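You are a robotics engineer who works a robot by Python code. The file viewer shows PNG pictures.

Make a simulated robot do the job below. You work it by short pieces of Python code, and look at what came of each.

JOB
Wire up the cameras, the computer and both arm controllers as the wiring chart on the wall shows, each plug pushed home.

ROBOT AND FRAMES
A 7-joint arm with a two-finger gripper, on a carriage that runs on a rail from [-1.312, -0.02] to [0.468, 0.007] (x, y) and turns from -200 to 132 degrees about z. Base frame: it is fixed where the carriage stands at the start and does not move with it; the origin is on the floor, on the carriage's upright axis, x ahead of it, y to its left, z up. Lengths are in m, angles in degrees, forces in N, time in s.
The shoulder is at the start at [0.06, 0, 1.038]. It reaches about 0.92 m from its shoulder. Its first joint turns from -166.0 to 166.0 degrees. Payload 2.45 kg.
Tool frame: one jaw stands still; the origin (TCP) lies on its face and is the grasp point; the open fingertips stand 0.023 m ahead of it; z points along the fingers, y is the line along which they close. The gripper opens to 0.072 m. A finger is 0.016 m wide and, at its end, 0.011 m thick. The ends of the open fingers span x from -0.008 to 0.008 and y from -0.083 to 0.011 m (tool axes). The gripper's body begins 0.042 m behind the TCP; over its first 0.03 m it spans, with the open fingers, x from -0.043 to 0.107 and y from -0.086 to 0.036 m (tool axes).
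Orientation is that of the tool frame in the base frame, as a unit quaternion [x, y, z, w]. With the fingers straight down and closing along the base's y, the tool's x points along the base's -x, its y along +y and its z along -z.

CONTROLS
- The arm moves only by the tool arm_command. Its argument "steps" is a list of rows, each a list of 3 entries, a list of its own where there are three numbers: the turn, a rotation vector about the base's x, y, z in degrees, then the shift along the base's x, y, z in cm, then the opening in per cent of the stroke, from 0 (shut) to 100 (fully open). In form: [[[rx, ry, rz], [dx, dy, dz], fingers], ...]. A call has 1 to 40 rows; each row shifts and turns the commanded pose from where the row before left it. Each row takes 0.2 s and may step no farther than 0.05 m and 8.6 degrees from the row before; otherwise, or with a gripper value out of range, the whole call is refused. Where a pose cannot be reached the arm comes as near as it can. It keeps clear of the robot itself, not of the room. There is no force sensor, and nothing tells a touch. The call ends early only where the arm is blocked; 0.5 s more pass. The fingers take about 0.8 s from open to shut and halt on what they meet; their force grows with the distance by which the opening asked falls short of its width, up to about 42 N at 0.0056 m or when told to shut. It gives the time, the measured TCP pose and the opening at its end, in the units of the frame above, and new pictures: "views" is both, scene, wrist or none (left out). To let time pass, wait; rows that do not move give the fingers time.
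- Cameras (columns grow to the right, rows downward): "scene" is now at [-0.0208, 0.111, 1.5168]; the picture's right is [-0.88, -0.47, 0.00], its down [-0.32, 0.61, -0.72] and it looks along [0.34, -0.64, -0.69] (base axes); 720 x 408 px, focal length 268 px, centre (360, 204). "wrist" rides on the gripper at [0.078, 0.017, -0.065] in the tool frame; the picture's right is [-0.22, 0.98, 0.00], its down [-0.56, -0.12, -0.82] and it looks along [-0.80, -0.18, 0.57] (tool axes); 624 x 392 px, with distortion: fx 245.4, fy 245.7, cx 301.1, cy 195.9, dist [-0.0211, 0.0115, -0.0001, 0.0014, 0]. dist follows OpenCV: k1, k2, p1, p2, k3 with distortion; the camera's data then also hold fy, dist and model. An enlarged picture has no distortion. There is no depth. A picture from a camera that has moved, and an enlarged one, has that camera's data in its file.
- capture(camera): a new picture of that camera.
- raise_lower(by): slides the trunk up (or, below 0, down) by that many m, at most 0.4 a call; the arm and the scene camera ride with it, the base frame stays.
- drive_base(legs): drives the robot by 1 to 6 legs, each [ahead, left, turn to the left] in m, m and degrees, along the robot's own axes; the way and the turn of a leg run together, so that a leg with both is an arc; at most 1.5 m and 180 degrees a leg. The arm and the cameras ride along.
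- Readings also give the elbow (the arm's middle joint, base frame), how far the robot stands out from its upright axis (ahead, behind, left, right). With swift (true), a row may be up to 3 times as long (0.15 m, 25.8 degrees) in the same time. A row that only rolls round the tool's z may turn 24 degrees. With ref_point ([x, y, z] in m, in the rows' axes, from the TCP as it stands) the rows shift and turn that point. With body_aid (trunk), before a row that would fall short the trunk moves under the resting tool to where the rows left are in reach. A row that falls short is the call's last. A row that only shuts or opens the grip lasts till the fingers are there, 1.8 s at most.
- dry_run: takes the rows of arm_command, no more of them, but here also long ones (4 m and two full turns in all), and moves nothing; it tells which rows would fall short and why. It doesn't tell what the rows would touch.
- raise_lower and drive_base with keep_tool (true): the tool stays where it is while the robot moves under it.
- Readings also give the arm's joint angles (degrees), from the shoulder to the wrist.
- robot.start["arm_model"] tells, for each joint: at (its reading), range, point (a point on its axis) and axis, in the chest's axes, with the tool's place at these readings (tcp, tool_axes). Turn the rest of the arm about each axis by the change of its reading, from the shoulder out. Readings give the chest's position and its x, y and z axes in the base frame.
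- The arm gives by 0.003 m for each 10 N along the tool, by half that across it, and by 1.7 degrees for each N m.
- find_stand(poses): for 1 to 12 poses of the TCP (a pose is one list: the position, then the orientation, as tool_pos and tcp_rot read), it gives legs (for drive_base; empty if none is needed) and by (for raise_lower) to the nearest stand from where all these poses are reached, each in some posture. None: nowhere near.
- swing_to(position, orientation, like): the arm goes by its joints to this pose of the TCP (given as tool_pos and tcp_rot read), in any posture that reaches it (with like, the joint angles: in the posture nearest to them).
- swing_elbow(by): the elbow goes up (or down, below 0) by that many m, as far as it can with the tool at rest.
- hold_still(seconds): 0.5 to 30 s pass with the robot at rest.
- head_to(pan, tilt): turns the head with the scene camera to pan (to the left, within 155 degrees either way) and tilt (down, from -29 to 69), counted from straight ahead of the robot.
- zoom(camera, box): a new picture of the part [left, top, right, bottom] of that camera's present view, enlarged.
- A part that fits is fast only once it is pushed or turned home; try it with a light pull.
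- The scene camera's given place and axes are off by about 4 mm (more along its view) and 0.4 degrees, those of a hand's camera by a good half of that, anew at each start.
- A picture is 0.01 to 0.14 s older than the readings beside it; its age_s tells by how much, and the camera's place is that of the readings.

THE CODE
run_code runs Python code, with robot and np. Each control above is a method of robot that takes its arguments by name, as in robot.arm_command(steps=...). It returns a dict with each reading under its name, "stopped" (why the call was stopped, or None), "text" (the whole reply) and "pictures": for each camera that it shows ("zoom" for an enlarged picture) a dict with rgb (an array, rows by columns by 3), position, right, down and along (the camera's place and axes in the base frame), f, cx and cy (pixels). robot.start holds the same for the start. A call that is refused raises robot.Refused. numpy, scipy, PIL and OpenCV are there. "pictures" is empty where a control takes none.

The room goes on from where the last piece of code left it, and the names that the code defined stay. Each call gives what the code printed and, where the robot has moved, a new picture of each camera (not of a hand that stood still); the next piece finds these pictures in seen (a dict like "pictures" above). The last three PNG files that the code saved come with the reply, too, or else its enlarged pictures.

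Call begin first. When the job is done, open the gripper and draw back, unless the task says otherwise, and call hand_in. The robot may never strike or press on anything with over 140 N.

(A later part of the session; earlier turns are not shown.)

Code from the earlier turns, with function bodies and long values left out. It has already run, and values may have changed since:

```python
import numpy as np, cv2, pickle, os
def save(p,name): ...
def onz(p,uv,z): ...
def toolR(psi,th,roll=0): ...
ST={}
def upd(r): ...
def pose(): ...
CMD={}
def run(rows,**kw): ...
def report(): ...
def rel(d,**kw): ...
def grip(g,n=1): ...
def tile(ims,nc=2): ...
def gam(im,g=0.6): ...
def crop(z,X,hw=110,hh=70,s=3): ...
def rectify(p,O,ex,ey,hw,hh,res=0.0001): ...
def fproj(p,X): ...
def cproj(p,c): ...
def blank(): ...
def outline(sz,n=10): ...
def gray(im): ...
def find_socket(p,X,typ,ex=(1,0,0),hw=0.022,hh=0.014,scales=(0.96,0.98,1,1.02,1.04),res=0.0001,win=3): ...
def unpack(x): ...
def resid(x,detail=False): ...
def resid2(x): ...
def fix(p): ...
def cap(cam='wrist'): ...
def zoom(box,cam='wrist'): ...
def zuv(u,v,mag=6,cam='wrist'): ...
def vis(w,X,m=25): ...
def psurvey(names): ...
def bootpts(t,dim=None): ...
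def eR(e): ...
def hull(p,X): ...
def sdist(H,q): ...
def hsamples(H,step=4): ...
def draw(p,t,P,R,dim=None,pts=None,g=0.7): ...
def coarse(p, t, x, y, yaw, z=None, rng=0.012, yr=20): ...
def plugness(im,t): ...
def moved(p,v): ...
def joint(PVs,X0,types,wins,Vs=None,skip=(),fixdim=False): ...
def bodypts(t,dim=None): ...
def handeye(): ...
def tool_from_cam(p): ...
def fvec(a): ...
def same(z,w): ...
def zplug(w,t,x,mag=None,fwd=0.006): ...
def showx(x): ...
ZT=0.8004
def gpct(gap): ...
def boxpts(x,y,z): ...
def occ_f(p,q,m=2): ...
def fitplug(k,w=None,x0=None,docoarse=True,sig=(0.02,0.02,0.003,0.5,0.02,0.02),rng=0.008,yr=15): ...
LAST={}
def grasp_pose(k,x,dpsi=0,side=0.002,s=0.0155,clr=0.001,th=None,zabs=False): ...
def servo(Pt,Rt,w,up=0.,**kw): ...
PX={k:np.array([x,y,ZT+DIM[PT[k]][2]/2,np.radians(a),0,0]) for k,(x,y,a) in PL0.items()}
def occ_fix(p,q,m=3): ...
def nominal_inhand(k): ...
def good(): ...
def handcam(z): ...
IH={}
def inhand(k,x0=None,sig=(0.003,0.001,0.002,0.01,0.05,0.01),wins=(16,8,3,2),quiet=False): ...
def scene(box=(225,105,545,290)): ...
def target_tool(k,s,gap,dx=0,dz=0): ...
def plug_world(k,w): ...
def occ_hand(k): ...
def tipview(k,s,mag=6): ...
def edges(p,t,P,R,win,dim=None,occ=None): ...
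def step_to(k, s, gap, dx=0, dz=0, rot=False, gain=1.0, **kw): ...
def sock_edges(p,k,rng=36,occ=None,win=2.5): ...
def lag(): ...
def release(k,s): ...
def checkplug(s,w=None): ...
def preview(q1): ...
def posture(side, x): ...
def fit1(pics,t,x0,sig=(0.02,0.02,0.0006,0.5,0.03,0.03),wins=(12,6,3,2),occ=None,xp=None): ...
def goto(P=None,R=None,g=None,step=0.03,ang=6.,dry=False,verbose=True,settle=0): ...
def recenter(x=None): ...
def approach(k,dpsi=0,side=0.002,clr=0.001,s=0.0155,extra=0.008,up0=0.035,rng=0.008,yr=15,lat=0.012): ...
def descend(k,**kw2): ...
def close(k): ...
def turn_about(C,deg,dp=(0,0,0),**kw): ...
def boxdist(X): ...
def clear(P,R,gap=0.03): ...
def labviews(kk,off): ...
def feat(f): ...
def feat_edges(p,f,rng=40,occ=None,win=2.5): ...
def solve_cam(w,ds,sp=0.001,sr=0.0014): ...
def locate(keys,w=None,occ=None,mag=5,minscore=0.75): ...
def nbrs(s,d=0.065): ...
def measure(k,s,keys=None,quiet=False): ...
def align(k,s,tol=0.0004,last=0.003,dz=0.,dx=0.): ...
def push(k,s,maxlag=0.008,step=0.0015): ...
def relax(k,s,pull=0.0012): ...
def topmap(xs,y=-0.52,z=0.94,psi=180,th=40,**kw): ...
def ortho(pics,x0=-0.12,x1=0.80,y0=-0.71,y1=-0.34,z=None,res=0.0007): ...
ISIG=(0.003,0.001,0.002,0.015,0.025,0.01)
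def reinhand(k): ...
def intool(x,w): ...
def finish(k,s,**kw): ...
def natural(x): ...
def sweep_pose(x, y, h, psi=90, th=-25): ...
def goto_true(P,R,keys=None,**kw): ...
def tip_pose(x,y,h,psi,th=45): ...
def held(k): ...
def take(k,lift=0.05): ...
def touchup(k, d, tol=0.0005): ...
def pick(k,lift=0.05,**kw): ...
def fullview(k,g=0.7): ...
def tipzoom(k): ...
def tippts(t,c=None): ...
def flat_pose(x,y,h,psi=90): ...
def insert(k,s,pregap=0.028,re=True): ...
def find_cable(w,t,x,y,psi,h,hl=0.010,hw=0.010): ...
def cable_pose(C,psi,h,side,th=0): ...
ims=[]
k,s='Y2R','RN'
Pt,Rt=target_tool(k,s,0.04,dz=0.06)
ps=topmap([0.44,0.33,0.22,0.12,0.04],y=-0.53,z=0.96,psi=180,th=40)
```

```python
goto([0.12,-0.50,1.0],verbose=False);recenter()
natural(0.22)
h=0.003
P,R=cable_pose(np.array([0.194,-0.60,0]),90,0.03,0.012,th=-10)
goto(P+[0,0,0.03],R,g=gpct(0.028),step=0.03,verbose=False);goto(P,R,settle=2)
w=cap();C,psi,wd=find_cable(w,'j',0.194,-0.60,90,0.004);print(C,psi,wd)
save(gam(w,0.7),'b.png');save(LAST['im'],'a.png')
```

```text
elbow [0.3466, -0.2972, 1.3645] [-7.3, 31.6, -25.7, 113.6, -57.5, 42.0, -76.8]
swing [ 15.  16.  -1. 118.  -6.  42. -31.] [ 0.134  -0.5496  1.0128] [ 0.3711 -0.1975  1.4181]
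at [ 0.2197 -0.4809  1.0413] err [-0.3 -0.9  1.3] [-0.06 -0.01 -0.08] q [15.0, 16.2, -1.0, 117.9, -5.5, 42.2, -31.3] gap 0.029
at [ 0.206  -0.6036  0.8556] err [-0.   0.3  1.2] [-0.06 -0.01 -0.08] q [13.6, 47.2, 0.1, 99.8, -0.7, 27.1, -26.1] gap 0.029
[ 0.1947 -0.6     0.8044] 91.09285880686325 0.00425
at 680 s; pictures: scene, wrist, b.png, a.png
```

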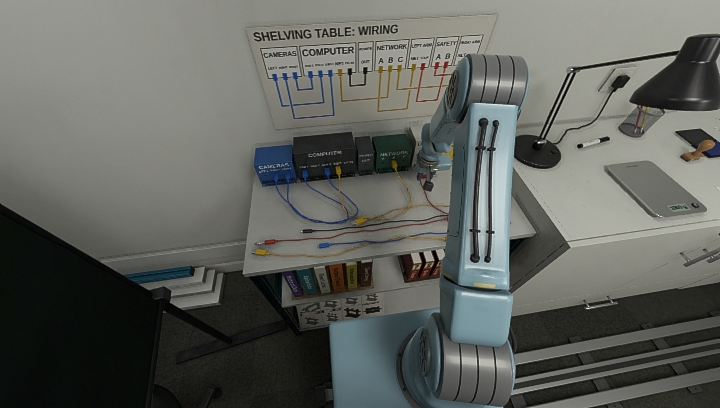

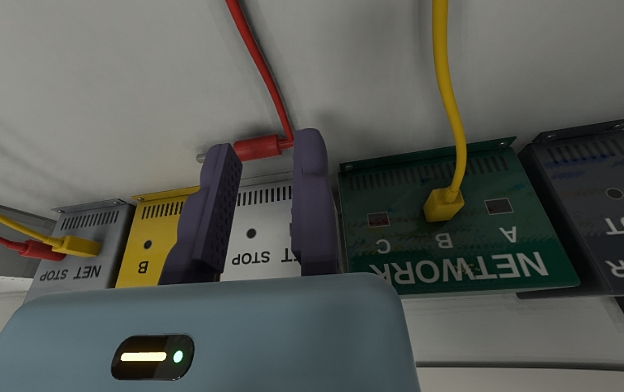

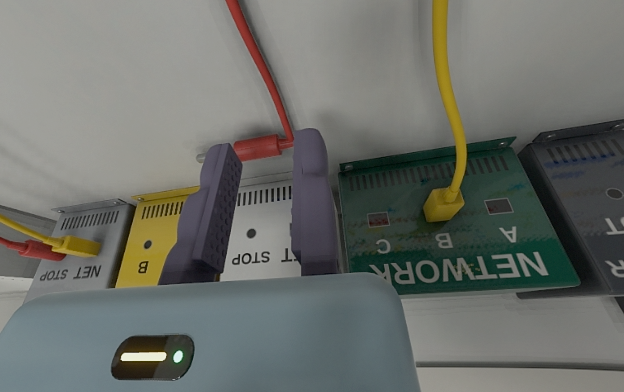

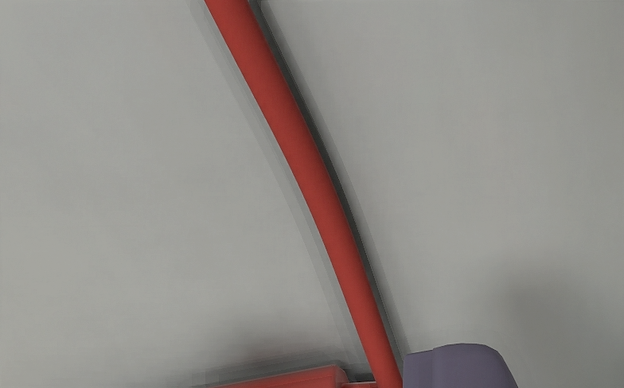

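```python
def pinch(C,psi,w,th,side=0.004,gap=0.014,h=0.0008):
    P,R=cable_pose(C,psi,h,side,th)
    servo(P,R,w,up=0.012,g=gpct(gap),settle=2)
    w=cap();servo(P,R,w,up=0.0,step=0.005)
    run([[[0,0,0],[0,0,0],gpct(a)] for a in np.arange(gap-0.004,0.003,-0.0035)]);grip(0,2);print('gap',ST['finger_gap'],'z',pose()[0][2]-P[2])
pinch(C,psi,w,-10)
rel([0,0,0.005],step=0.003,verbose=False);print(ST['finger_gap'])
rel([0.012,0.025,0],step=0.006,verbose=False);rel([0.012,0.025,0],step=0.006,settle=1)
save(gam(cap(),0.7),'b.png');save(zoom((365,140,505,230),'scene'),'a.png')
```

```text
gap 0.0027 z -0.0011397637406161953
0.0027
at [ 0.2213 -0.5537  0.829 ] err [-1.   0.4  0.1] [-0.06  0.2  -0.02] q [13.8, 46.1, 1.0, 110.8, 1.8, 15.5, -23.8] gap 0.0027
at 687 s; pictures: scene, wrist, b.png, a.png
```

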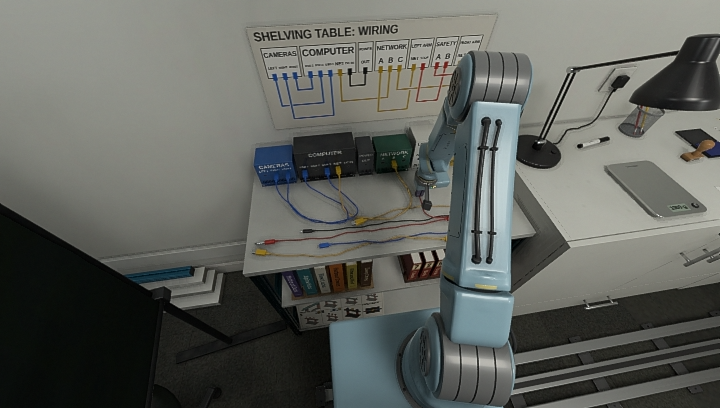

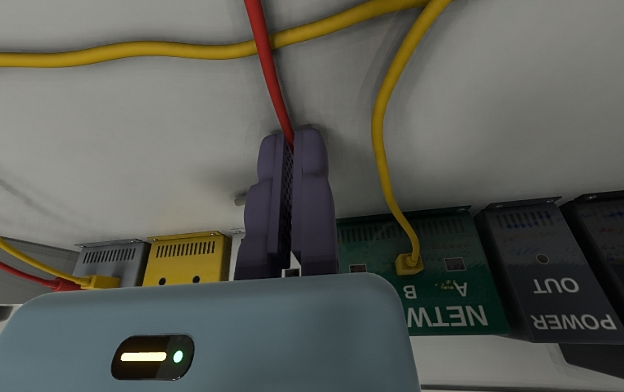

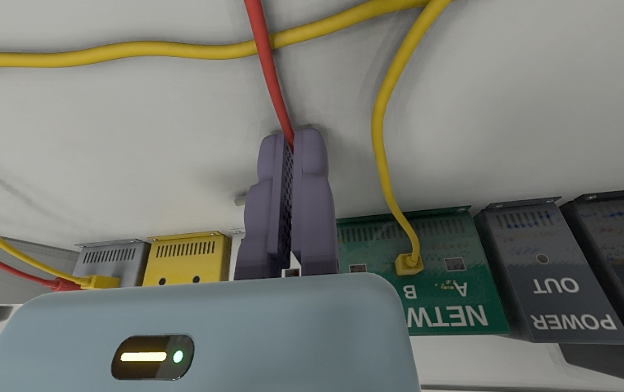

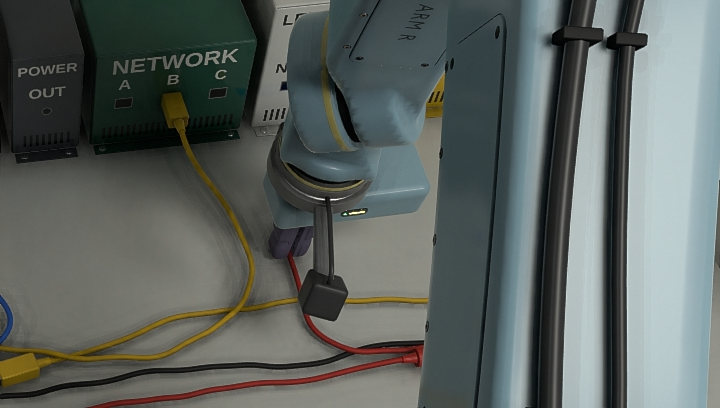

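```python
print(onz(cap(),(238,199),ZT+0.007))
rel([0,0.004,-0.003],step=0.003,verbose=False)
grip(gpct(0.010),3);rel([0.002,0,0.0],verbose=False);rel([0,0,0.05],step=0.012,verbose=False)
rel([0,0.02,0.06],verbose=False)
posture('R',0.25)
goto([0.24,-0.535,0.93],toolR(180,40),g=45,settle=2)
w=cap();save(gam(w,0.7),'b.png');save(ortho([w],x0=0,x1=0.35,res=0.0005),'a.png')
```

```text
[ 0.1704 -0.6072  0.8074]
at [ 0.2504 -0.4601  1.0589] err [ 0.4 -0.1 -1.1] [-0.07  0.02 -0.22] q [-3.8, 16.8, -0.6, 119.4, -61.6, 64.6, -74.8] gap 0.0092
at [ 0.242  -0.5352  0.9289] err [ 2.  -0.2 -1.1] [ 0.04 -0.38  0.11] q [-5.9, 39.0, -3.8, 110.9, -69.7, 55.7, -57.9] gap 0.0322
at 698 s; pictures: scene, wrist, b.png, a.png
```

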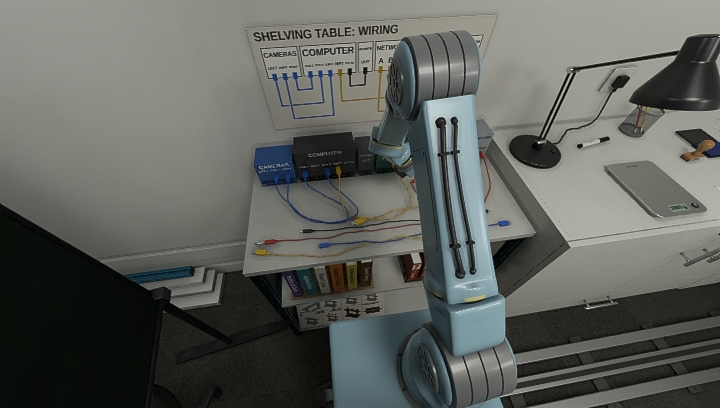

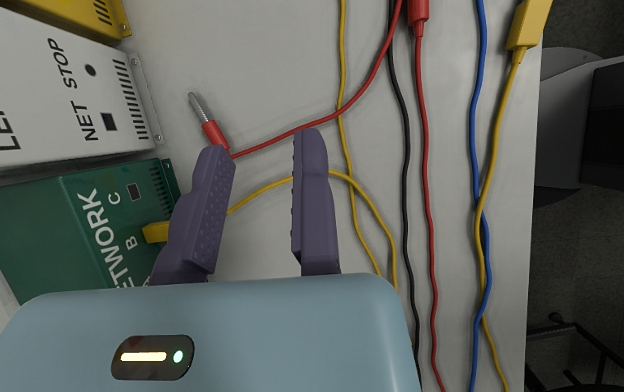

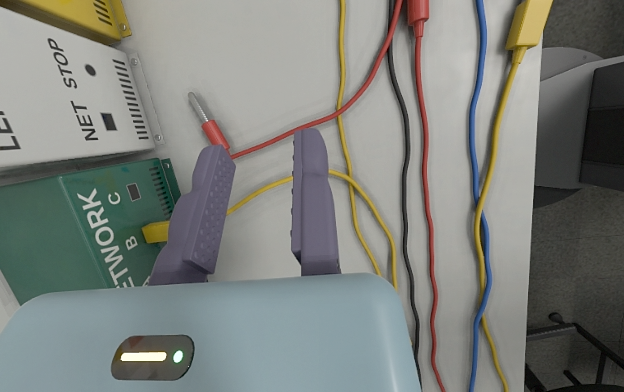

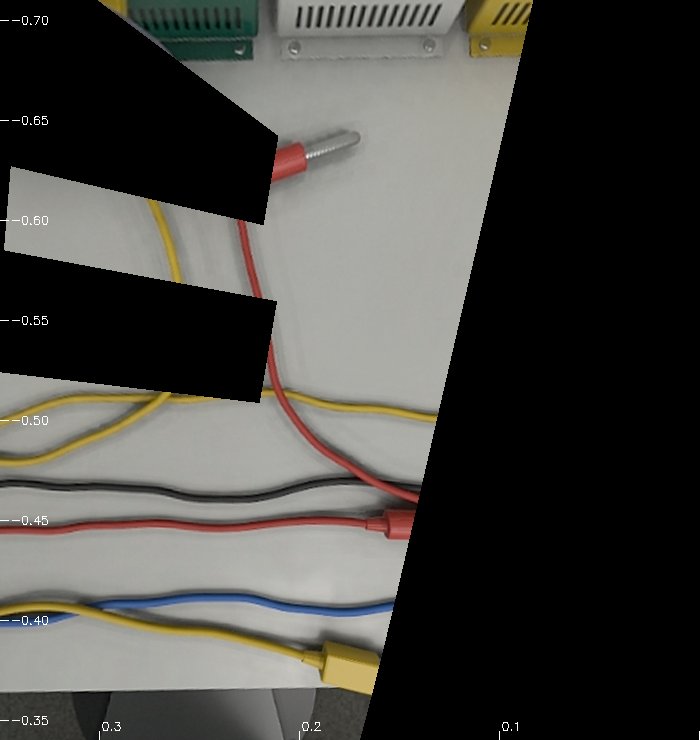

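```python
x=np.array([0.1975,-0.6315,0.8074,np.radians(200),0,0]);PX['R1R']=x
for d in (0,10,20,25,30,35,40):
    P,R=grasp_pose('R1R',x,dpsi=d,side=0.006,clr=0.001,s=0.015);print(d,P,clear(P,R,0.03))
```

```text
0 [ 0.2171 -0.6105  0.823 ] {'body': 2, 'flange': 53, 'wrist': 49, 'cam': 72, 'fing': 33}
10 [ 0.2143 -0.6098  0.823 ] {'body': 11, 'flange': 64, 'wrist': 70, 'cam': 69, 'fing': 33}
20 [ 0.2114 -0.6096  0.823 ] {'body': 22, 'flange': 74, 'wrist': 88, 'cam': 66, 'fing': 34}
25 [ 0.2099 -0.6097  0.823 ] {'body': 28, 'flange': 79, 'wrist': 97, 'cam': 64, 'fing': 35}
30 [ 0.2085 -0.6099  0.823 ] {'body': 34, 'flange': 82, 'wrist': 104, 'cam': 62, 'fing': 36}
35 [ 0.207  -0.6102  0.823 ] {'body': 40, 'flange': 86, 'wrist': 111, 'cam': 60, 'fing': 38}
40 [ 0.2057 -0.6107  0.823 ] {'body': 46, 'flange': 90, 'wrist': 116, 'cam': 57, 'fing': 39}
at 698 s; pictures: none, as the robot has not moved
```

```python
pick('R1R',lift=0.04,dpsi=15,side=0.005,extra=0.009,clr=0.001,rng=0.01,yr=20)
save(tipzoom('R1R'),'b.png')
report()
```

```text
at [ 0.2149 -0.5988  0.8566] err [ 0.9 -0.9 -1.4] [0.05 0.03 0.12] q [-7.8, 49.0, -12.3, 112.6, -114.2, 32.5, -30.5] gap 0.0407
[ 0.1989 -0.6301  0.8087] [199.4   0.    5.6] (0.09, 206)
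[ 0.2011 -0.6289  0.809 ] [199.5   0.    3.9] (0.15, 192)
{'body': 18, 'flange': 70, 'wrist': 80, 'cam': 70, 'fing': 36}
left to go (fwd,left,up) mm [-0.4  0.4  0. ] [ 0.1988 -0.6297  0.8091] [199.4  -0.    3.5] (0.1, 148) tcp z 0.8247 0.8239
gap 0.0119
before grip [ 24.65   8.56 -15.71]
in hand [ 24.71   7.45 -15.86] [-0.19 -0.37 -2.4 ] (0.15, 120)
in hand [ 24.71   7.44 -15.99] [-0.12 -0.22 -0.27] (0.19, 118)
in hand [ 24.73   7.42 -16.23] [-0.15 -0.21 -1.29] (0.08, 114)
at [ 0.2167 -0.6103  0.8648] err [ 0.5 -1.6 -0.1] [-0.   -0.01 -0.13] q [-8.5, 49.0, -12.8, 110.3, -108.7, 32.4, -35.2] gap 0.0119
at 707 s; pictures: scene, wrist, a.png, b.png
```

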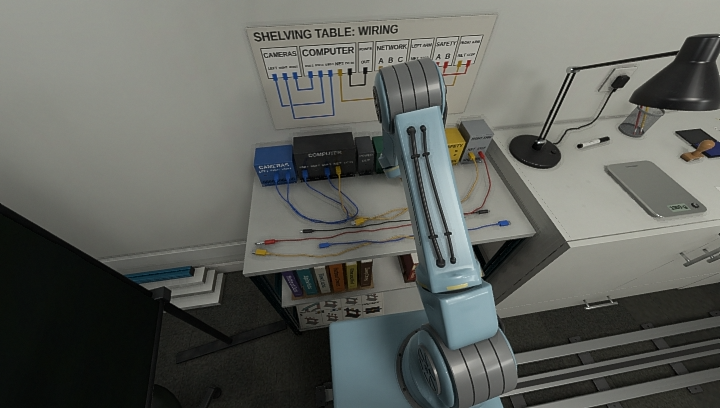

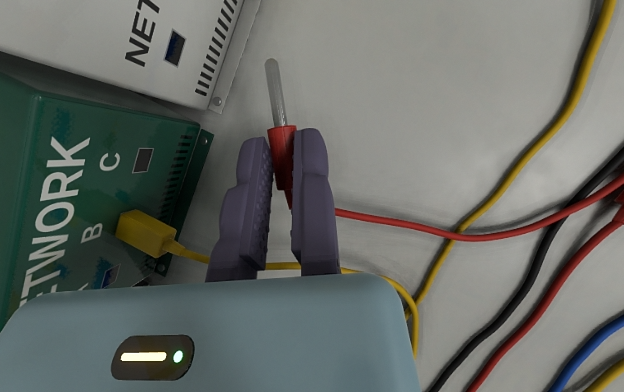

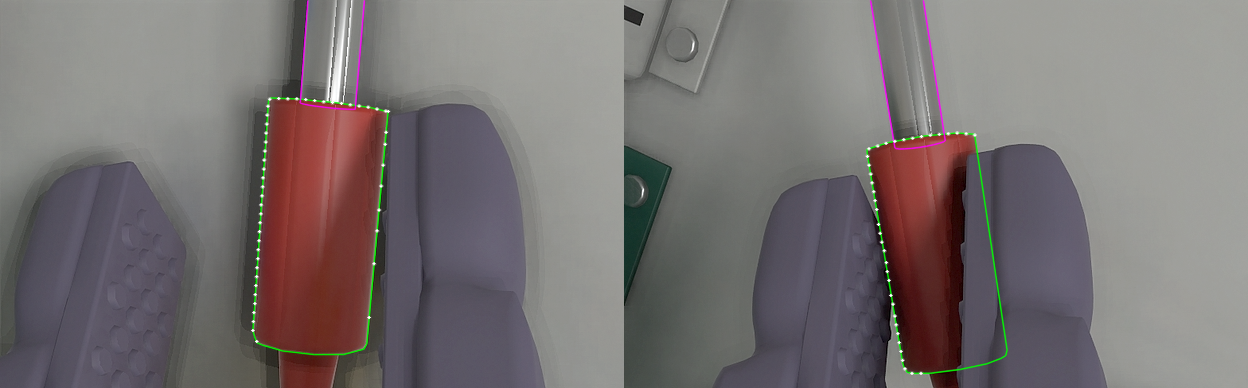

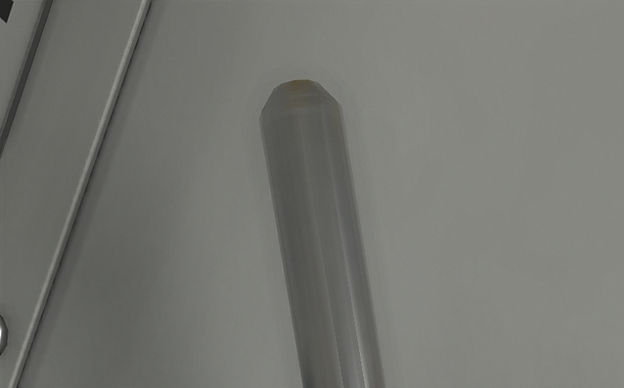

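```python
k,s='R1R','SA'
Pt,Rt=target_tool(k,s,0.03,dz=0.10);print(Pt,clear(*target_tool(k,s,-0.03),gap=0.014))
goto([0.20,-0.595,0.93],toolR(235,45),step=0.015,ang=5,verbose=False);held(k)
goto(Pt,Rt,step=0.015,ang=5,settle=1);held(k);print(ST['elbow'])
save(zoom((365,140,525,250),'scene'),'c.png')
print(insert(k,s))
save(scene(),'b.png')
```

```text
[ 0.0818 -0.6072  0.9618] {'body': 37, 'flange': 53, 'wrist': 91, 'cam': 37, 'fing': 3}
at [ 0.0827 -0.6091  0.9599] err [ 0.9 -1.9 -1.9] [-0.03  0.14 -0.38] q [57.7, 44.5, 39.3, 107.6, -164.9, 4.1, -55.1] gap 0.0119
[0.0852, -0.2378, 1.3058]
at [ 0.0833 -0.6103  0.866 ] err [ 1.5 -1.1  0.2] [-0.18  0.18  0.13] q [63.6, 61.9, 49.3, 107.4, -148.9, 18.9, -92.2] gap 0.0119
in hand [ 24.74   7.35 -16.49] [-0.56  0.03 -1.64] (0.23, 115)
use [ 24.74   7.38 -16.36] [-0.36 -0.09 -1.46]
tip [-1.93 28.74  2.76] ang [-0.   0.1 -1.6] lag [-1.9  0.7 -1.1] sLS,lLS e0.36 sdz0.33
tip [ 0.63 19.76 -0.36] ang [-0.1  0.2 -1.5] lag [-1.2  0.4 -1.3] sSA,sLS,lLS e0.33 sdz0.15
tip [-0.53  8.94  0.05] ang [-0.1  0.1 -1.6] lag [-1.6  1.4 -1.1] sSA,sSB,sLS e0.28 sdz0.14
tip [-0.35  3.65  0.29] ang [-0.1  0.2 -1.6] lag [-2.   1.  -0.8] lSA,sSB,lSB,sLS,lLS e0.31 sdz0.08
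tip [ 0.28 -0.45  0.2 ] ang [-0.1  0.2 -1.6] lag [-1.5  0.2 -0.7] lSA,sSB,lSB,sLS,lLS e0.34 sdz0.08
tip [ 0.09 -1.61 -1.  ] ang [-0.1  0.2 -1.6] lag [-1.7  0.6 -1.9] lSA,sSB,lSB,sLS,lLS e0.30 sdz0.08
tip [ 0.41 -2.96 -0.74] ang [-0.1  0.2 -1.6] lag [-1.4  0.7 -1.7] lSA,sSB,lSB,sLS,lLS e0.29 sdz0.08
tip [ 0.41 -4.32 -0.43] ang [-0.2  0.  -1.7] lag [-1.6  0.9 -1.1] lSA,sSB,lSB,sLS,lLS e0.34 sdz0.08
tip [ 0.44 -8.29 -0.29] ang [-0.3 -0.1 -1.2] lag [-1.8  1.  -0.9] sSB,lSB,sLS,lLS e0.28 sdz0.10
tip [  0.43 -11.68  -0.29] ang [-0.3 -0.2 -1.2] lag [-1.9  1.6 -1. ] sSB,lSB,sLS,lLS e0.37 sdz0.10
tip [  0.46 -15.83  -0.29] ang [-0.4 -0.1 -1.2] lag [-1.8  1.5 -0.7] sSB,lSB,sLS,lLS e0.27 sdz0.10
tip [  0.46 -18.72  -0.23] ang [-0.3 -0.1 -1.2] lag [-2.1  2.6 -0.6] sSB,lSB,sLS,lLS e0.42 sdz0.11
tip [  0.46 -20.1   -0.29] ang [-0.1  0.1 -1.1] lag [-2.2  5.1 -0.4] sSB,lSB,sLS,lLS e0.34 sdz0.11
tip [  0.43 -25.    -0.34] ang [-0.2  0.2 -1.1] lag [-2.1  4.2 -0.2] lSA,sSB,lSB,sLS,lLS e0.27 sdz0.09
tip [  0.4  -27.51  -0.33] ang [-0.1  0.1 -1.1] lag [-2.2  3.8 -0.2] sSB,lSB,sLS,lLS e0.35 sdz0.12
tip [  0.4  -28.42  -0.32] ang [-0.1  0.1 -1.2] lag [-2.1  4.4 -0.2] sSB,lSB,sLS,lLS e0.35 sdz0.13
tip [  0.36 -30.31  -0.34] ang [-0.1  0.2 -1.2] lag [-2.1  4.  -0.1] sSB,lSB,sLS,lLS e0.33 sdz0.13
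tip [  0.4  -30.41  -0.38] ang [-0.   0.2 -1.1] lag [-2.2  5.4 -0.1] sSB,lSB,sLS,lLS e0.34 sdz0.13
home
tip [  0.38 -30.39  -0.19] ang [-0.1 -0.1 -1.3] lag [-1.9 -0.1 -0.9] sSB,lSB,sLS,lLS e0.34 sdz0.13
holds a light pull
SA R1R shoulder x,gap,z [ 0.3  -0.29 -0.04] [-0.3 -0.1 -4. ] (0.55, 194) 5
True
at 729 s; pictures: scene, wrist, c.png, a.png, b.png
```

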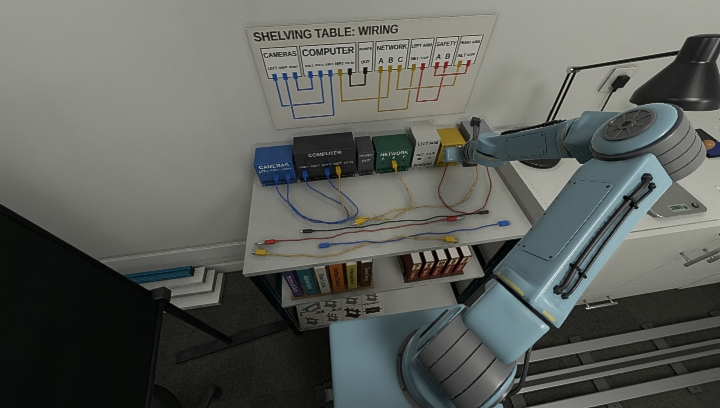

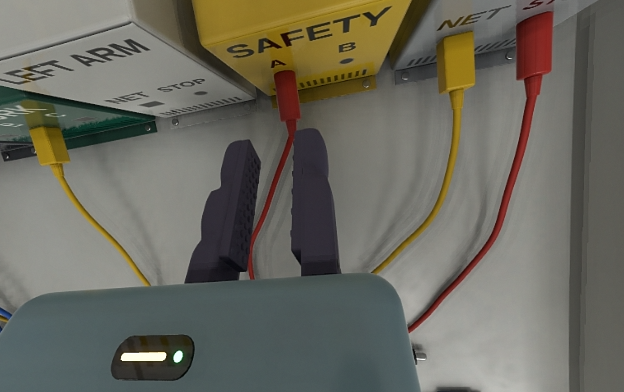

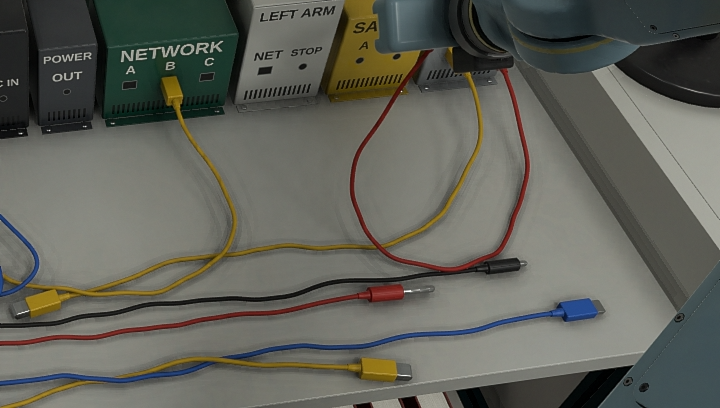

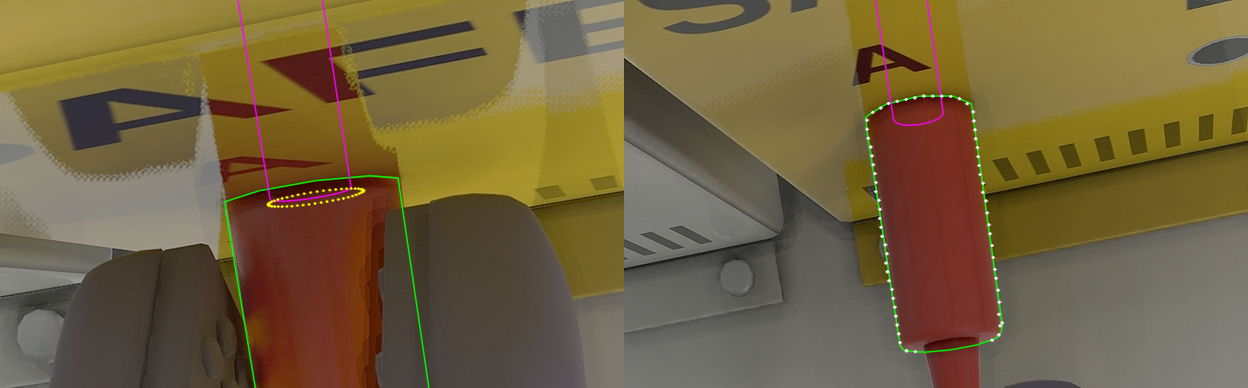

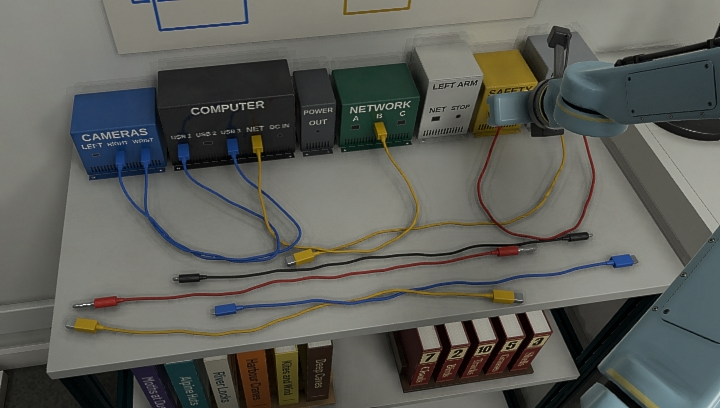

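```python
print(ST['elbow'])
goto([0.16,-0.55,0.97],verbose=True);print(ST['elbow'])
goto([0.28,-0.48,1.03],verbose=True);recenter()
natural(0.33)
P,R=cable_pose(np.array([0.33,-0.508,0]),20,0.035,0.012,th=10)
goto(P+[0,0,0.05],R,g=gpct(0.028),step=0.03,ang=7,verbose=False);goto(P,R,settle=2)
w=cap();C,psi,wd=find_cable(w,'n',0.33,-0.508,20,0.004,hw=0.009);print(C,psi,wd)
save(gam(w,0.7),'b.png');save(LAST['im'],'a.png')
```

```text
[0.0475, -0.259, 1.245]
at [ 0.1589 -0.551   0.9686] err [-1.1 -1.  -1.4] [-0.21 -0.13 -0.02] q [69.0, 45.3, 59.5, 124.8, -143.1, 23.4, -86.8] gap 0.0188
[0.0646, -0.195, 1.3109]
at [ 0.2798 -0.4824  1.03  ] err [-0.2 -2.4  0. ] [-0.14 -0.21  0.01] q [71.2, 30.8, 75.9, 140.7, -137.7, 32.2, -76.3] gap 0.0188
elbow [0.2216, -0.1593, 1.416] [57.9, 18.6, 54.9, 140.7, -164.3, 20.9, -39.9]
swing [  0.  14.   0. 121. -10.  40. -11.] [ 0.1736 -0.5671  1.0142] [ 0.4154 -0.0973  1.4424]
at [ 0.3299 -0.4804  1.0392] err [-0.1 -0.4 -0.8] [0.27 0.03 0.32] q [1.3, 14.5, 1.2, 120.5, -10.9, 40.8, -10.9] gap 0.0188
at [ 0.3362 -0.5173  0.858 ] err [-1.6  0.6 -1.4] [-0.15  0.07  0.11] q [-1.7, 42.3, -6.3, 112.6, 16.5, 37.0, 34.2] gap 0.0277
[ 0.3289 -0.5049  0.8044] 18.332029070725635 0.0042639999999999996
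at 744 s; pictures: scene, wrist, b.png, a.png
```

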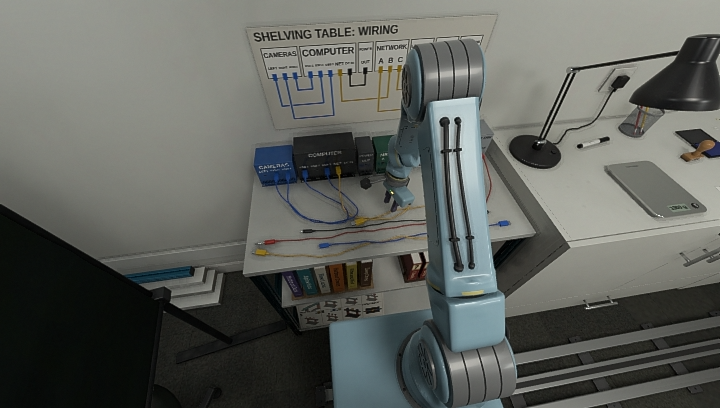

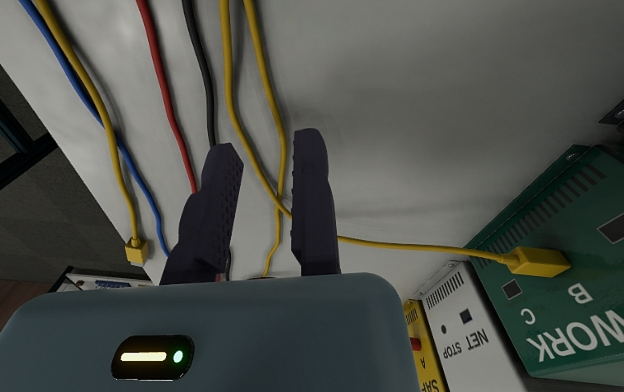

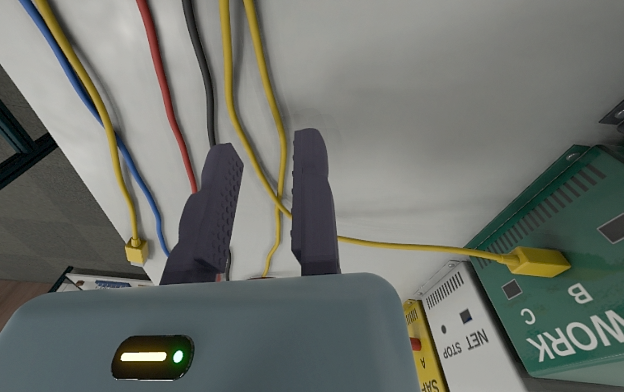

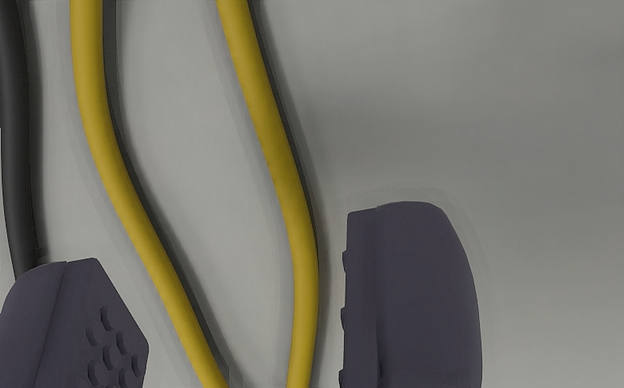

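```python
pinch(C,psi,w,10,side=0.0045,gap=0.0115)
rel([0,0,0.003],step=0.003,verbose=False);print(ST['finger_gap'])
ims=[]
P0=CMD['P'].copy()
goto(P0+[-0.02,-0.025,0],toolR(28,10),step=0.005,settle=1,verbose=False);ims.append(zoom((325,165,435,240),'scene'))
goto(P0+[-0.028,-0.06,0],toolR(36,10),step=0.005,settle=1);ims.append(zoom((325,165,435,240),'scene'))
save(tile(ims),'a.png')
```

```text
gap 0.0021 z 0.0002602362593837615
0.0019
at [ 0.307  -0.5706  0.8277] err [-0.2 -1.5 -0.4] [ 0.2  -0.18 -0.11] q [2.1, 50.9, -4.8, 98.5, 6.2, 45.5, 21.8] gap 0.0019
at 752 s; pictures: scene, wrist, a.png
```

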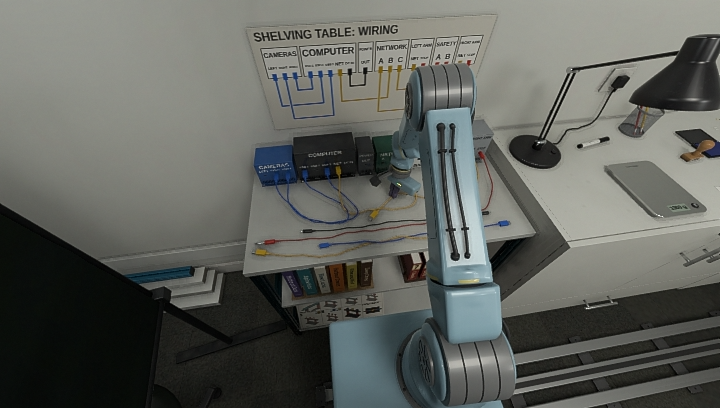

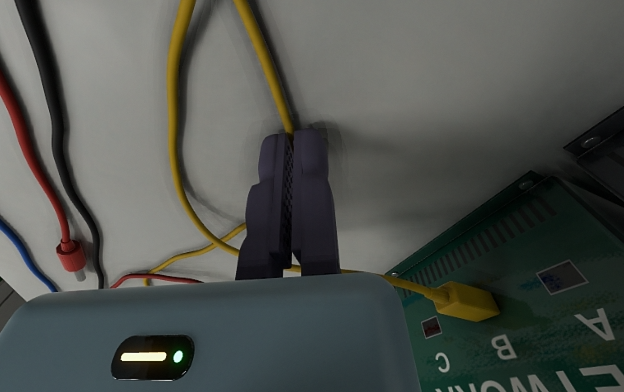

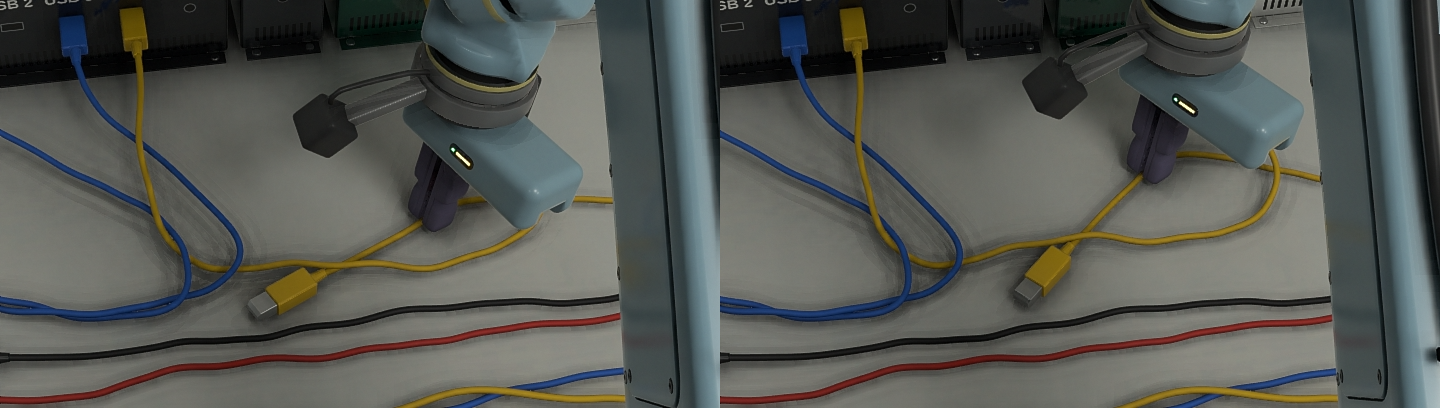

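```python
ims=[]
P1=CMD['P'].copy()
goto(P1+[0,0,0.04],step=0.006,settle=1,verbose=False);ims.append(zoom((335,165,425,230),'scene'))
goto(P1+[0.005,0.0,0.075],step=0.006,settle=2);ims.append(zoom((335,165,425,230),'scene'))
save(tile(ims),'a.png')
```

```text
at [ 0.3115 -0.5689  0.9034] err [-0.7  0.2  0.3] [ 0.2  -0.18 -0.11] q [0.4, 42.8, -6.5, 98.6, 1.9, 54.7, 21.8] gap 0.0019
at 756 s; pictures: scene, wrist, a.png
```

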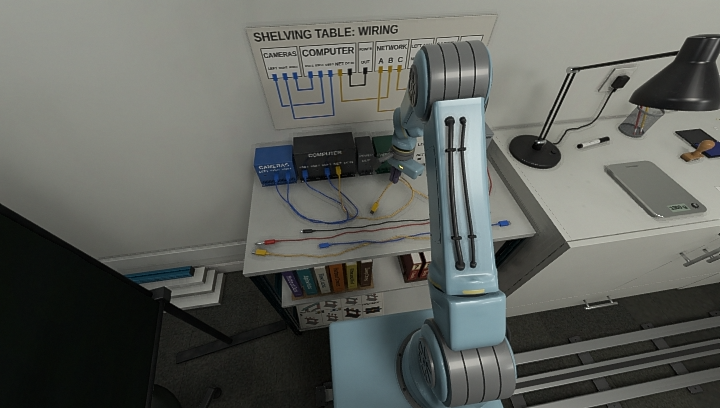

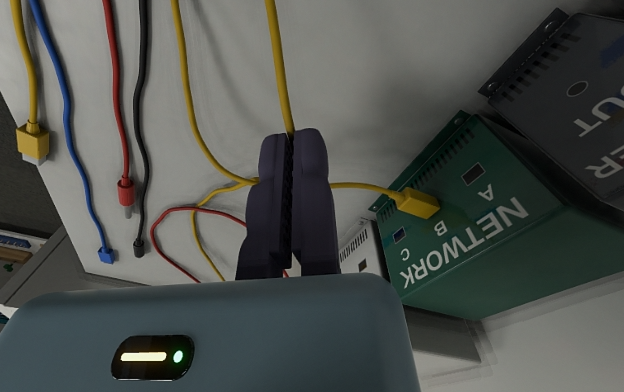

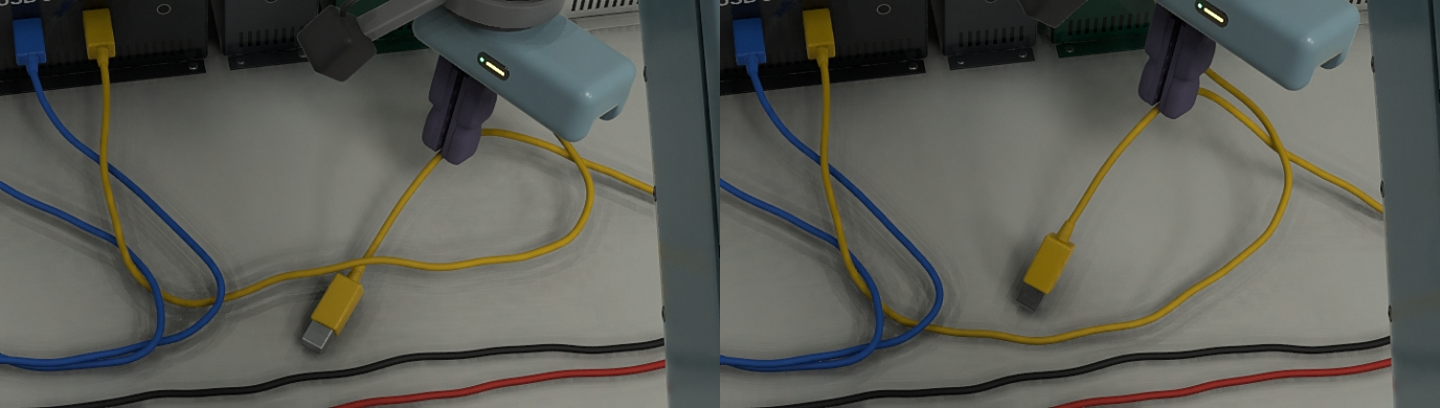

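```python
goto(P1+[0.005,-0.012,0.075],toolR(20,10),step=0.006,ang=4,settle=1,verbose=False)
goto(P1+[-0.003,-0.012,0.03],step=0.006,verbose=False)
goto(P1+[-0.005,-0.012,0.0],step=0.005,settle=2)
a=zoom((335,165,425,230),'scene')
grip(gpct(0.010),3);rel([0,0,0.05],step=0.012,verbose=False)
goto([0.36,-0.55,0.91],toolR(15,40),g=45,settle=2)
w=cap();save(gam(w,0.7),'b.png');save(tile([a,ortho([w],x0=0.2,x1=0.55,res=0.0008)]),'a.png')
```

```text
at [ 0.3028 -0.5813  0.8276] err [ 0.6 -0.2 -0.5] [ 0.36 -0.19  0.14] q [1.1, 51.5, -7.6, 97.3, 12.6, 45.2, 31.6] gap 0.0019
at [ 0.3588 -0.5505  0.9099] err [-1.2 -0.5 -0.1] [0.1  0.25 0.1 ] q [12.5, 45.8, 4.9, 99.4, 19.0, 69.9, 19.8] gap 0.0317
at 766 s; pictures: scene, wrist, b.png, a.png
```

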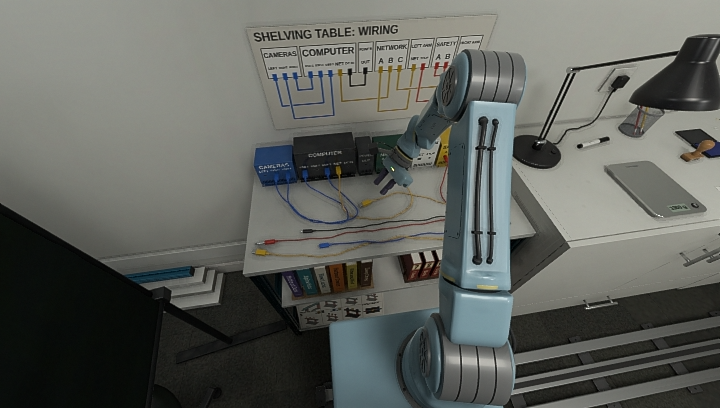

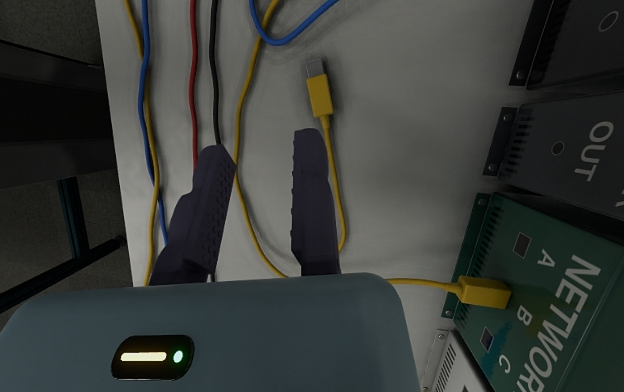

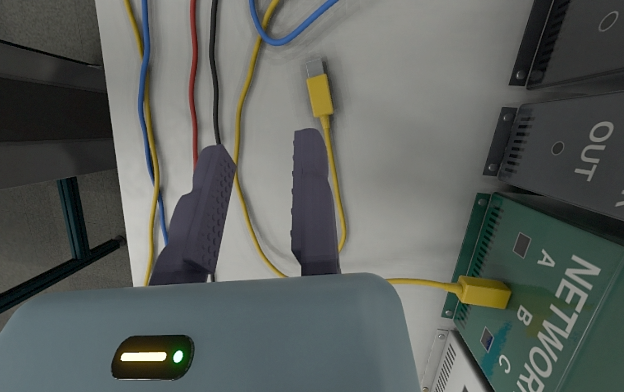

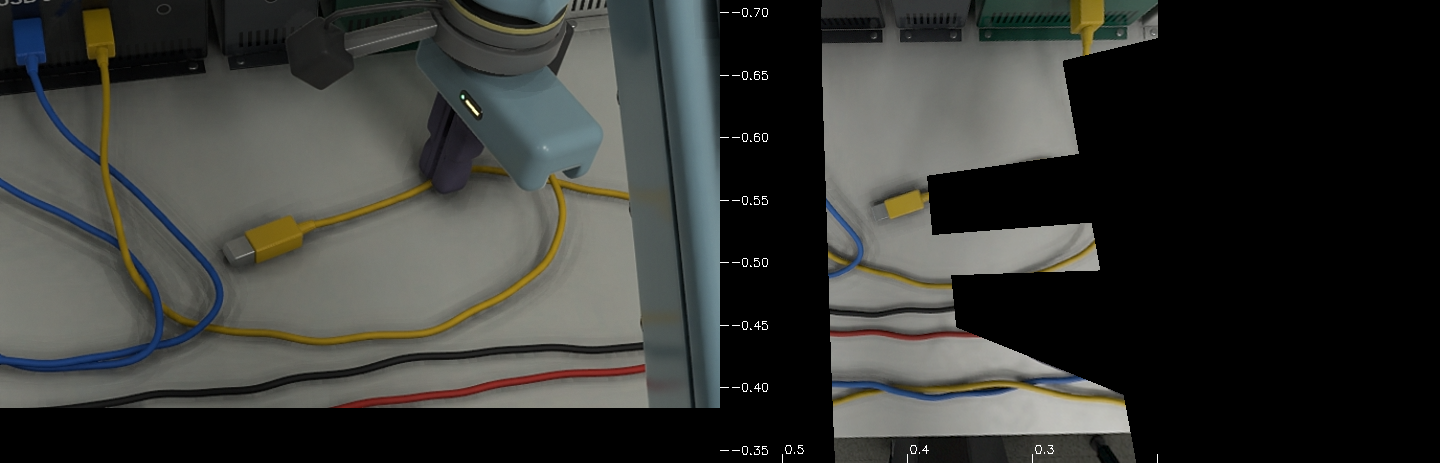

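```python
PX['Y2L']=np.array([0.416,-0.543,0.8065,np.radians(17),0,0])
pick('Y2L',lift=0.03)
report()
```

```text
at [ 0.3903 -0.5733  0.8571] err [ 0.2  0.1 -0.4] [0.02 0.17 0.32] q [11.4, 55.4, 7.6, 92.5, 20.6, 70.8, 17.8] gap 0.0352
[ 0.4152 -0.5439  0.8069] [18.3 -0.2 -0.3] (0.12, 196)
[ 0.4155 -0.544   0.8089] [18.3 -0.1 -0.1] (0.16, 126)
{'body': 62, 'flange': 51, 'wrist': 17, 'cam': 90, 'fing': 107}
left to go (fwd,left,up) mm [ 1.2 -0.   0.1] [ 0.4157 -0.5448  0.8066] [18.9 -0.1  0. ] (0.12, 129) tcp z 0.8225 0.8227
gap 0.0136
before grip [ 26.55   9.74 -16.1 ]
in hand [ 26.79   8.13 -15.91] [-0.25  0.03  0.13] (0.18, 115)
in hand [ 26.79   8.14 -15.92] [-0.17  0.11  0.22] (0.22, 121)
in hand [ 27.05   8.74 -16.86] [-0.05 -1.46 -0.07] (0.25, 129)
at [ 0.394  -0.5594  0.8524] err [-0.9  0.5 -1.1] [ 0.26 -0.09  0.03] q [11.7, 55.0, 8.2, 95.3, 21.6, 69.1, 16.2] gap 0.0148
at 773 s; pictures: scene, wrist, a.png
```

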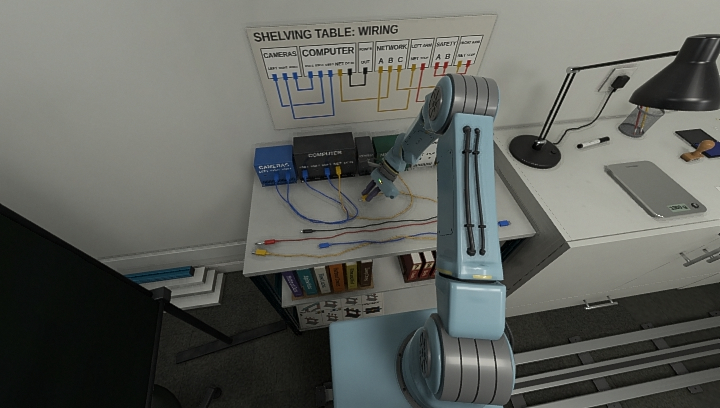

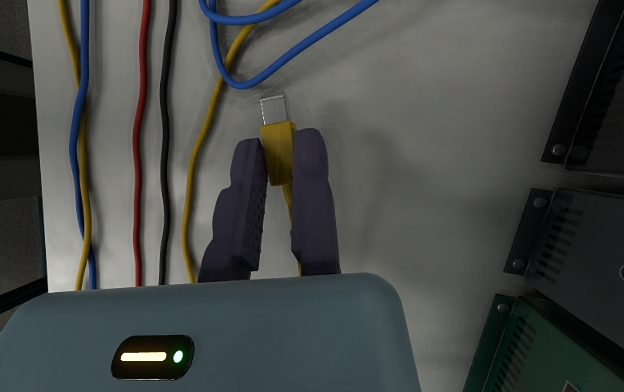

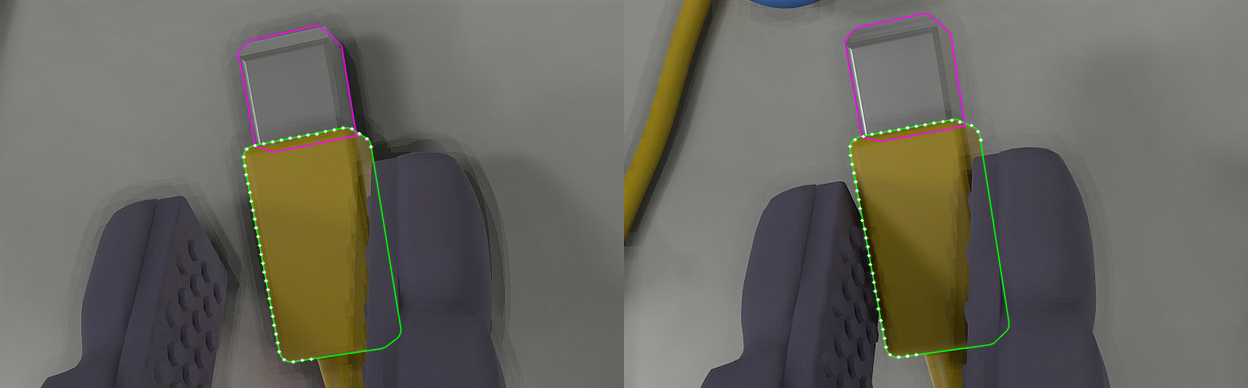

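```python
for i in range(3):
    r=upd(robot.hold_still(seconds=0.5));print(r['finger_gap'])
print(r['text'])
x=inhand('Y2L',IH['Y2L'],sig=ISIG,wins=(6,3,2.5,2));save(LAST['im'],'a.png')
```

```text
0.0134
0.0134
0.0134
time: 774.8
tool_pos: [0.3939, -0.5595, 0.8523]
tcp_rot: [0.911, 0.147, 0.381, -0.061]
finger_gap: 0.0134
joint angles: [11.7, 55.0, 8.2, 95.3, 21.6, 69.1, 16.2]
elbow: [0.2644, -0.4018, 1.2391]
trunk travel left (down, up): [-0.521, 0.069]
robot x, y, heading: [0.3322, 0.0053, -90.3]
stands out: [0.672, 0.228, 0.347, 1.857]
chest position: [0.3339, 0.005, 1.0385]
chest axes: [[-0.0042, -1.0, 0.0], [1.0, -0.0042, 0.0], [0.0, 0.0, 1.0]]
head pan, tilt: [-8.0, 52.1]
in hand [ 27.07   8.21 -16.85] [-0.01 -1.91 -0.13] (0.26, 119)
at 775 s; pictures: scene, wrist, a.png
```

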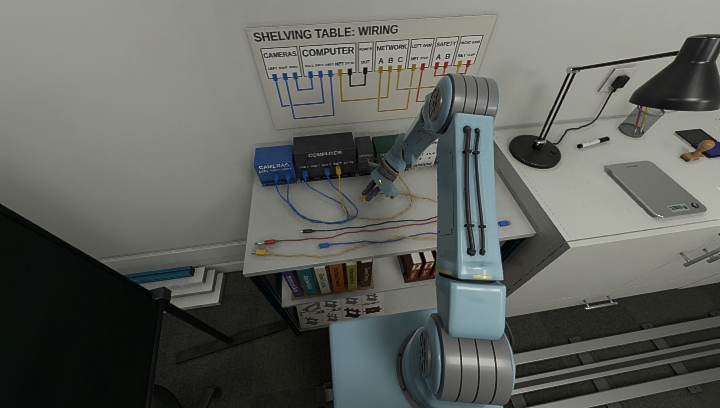

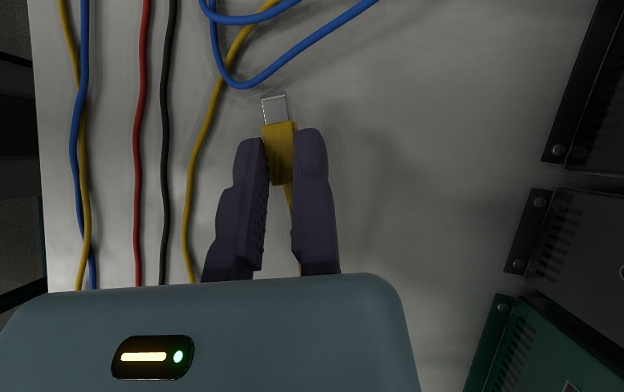

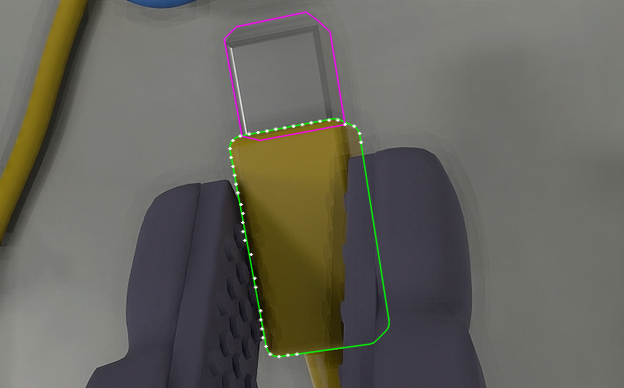

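```python
k,s='Y2L','NC'
LAST['ihs']=[x.copy(),x.copy()]
Pt,Rt=target_tool(k,s,0.035,dz=0.07);print(Pt,clear(*target_tool(k,s,-0.013),gap=0.015))
goto([0.38,-0.55,0.91],step=0.015,verbose=False);held(k)
goto([0.32,-0.57,0.95],toolR(-40,45),step=0.015,ang=5,verbose=False);held(k)
a=zoom((345,150,505,250),'scene')
goto(Pt,Rt,step=0.012,ang=5,settle=1);held(k);print(ST['elbow'])
save(tile([a,zoom((345,150,505,250),'scene')]),'c.png')
```

```text
[ 0.235  -0.6153  0.9332] {'body': 38, 'flange': 47, 'wrist': 86, 'cam': 14, 'fing': 5}
at [ 0.2331 -0.6157  0.932 ] err [-1.9 -0.4 -1.2] [-0.17 -0.1   0.17] q [2.1, 37.6, -14.1, 117.5, 129.0, 27.9, 29.5] gap 0.0134
[0.3133, -0.3302, 1.3396]
at 781 s; pictures: scene, wrist, c.png
```

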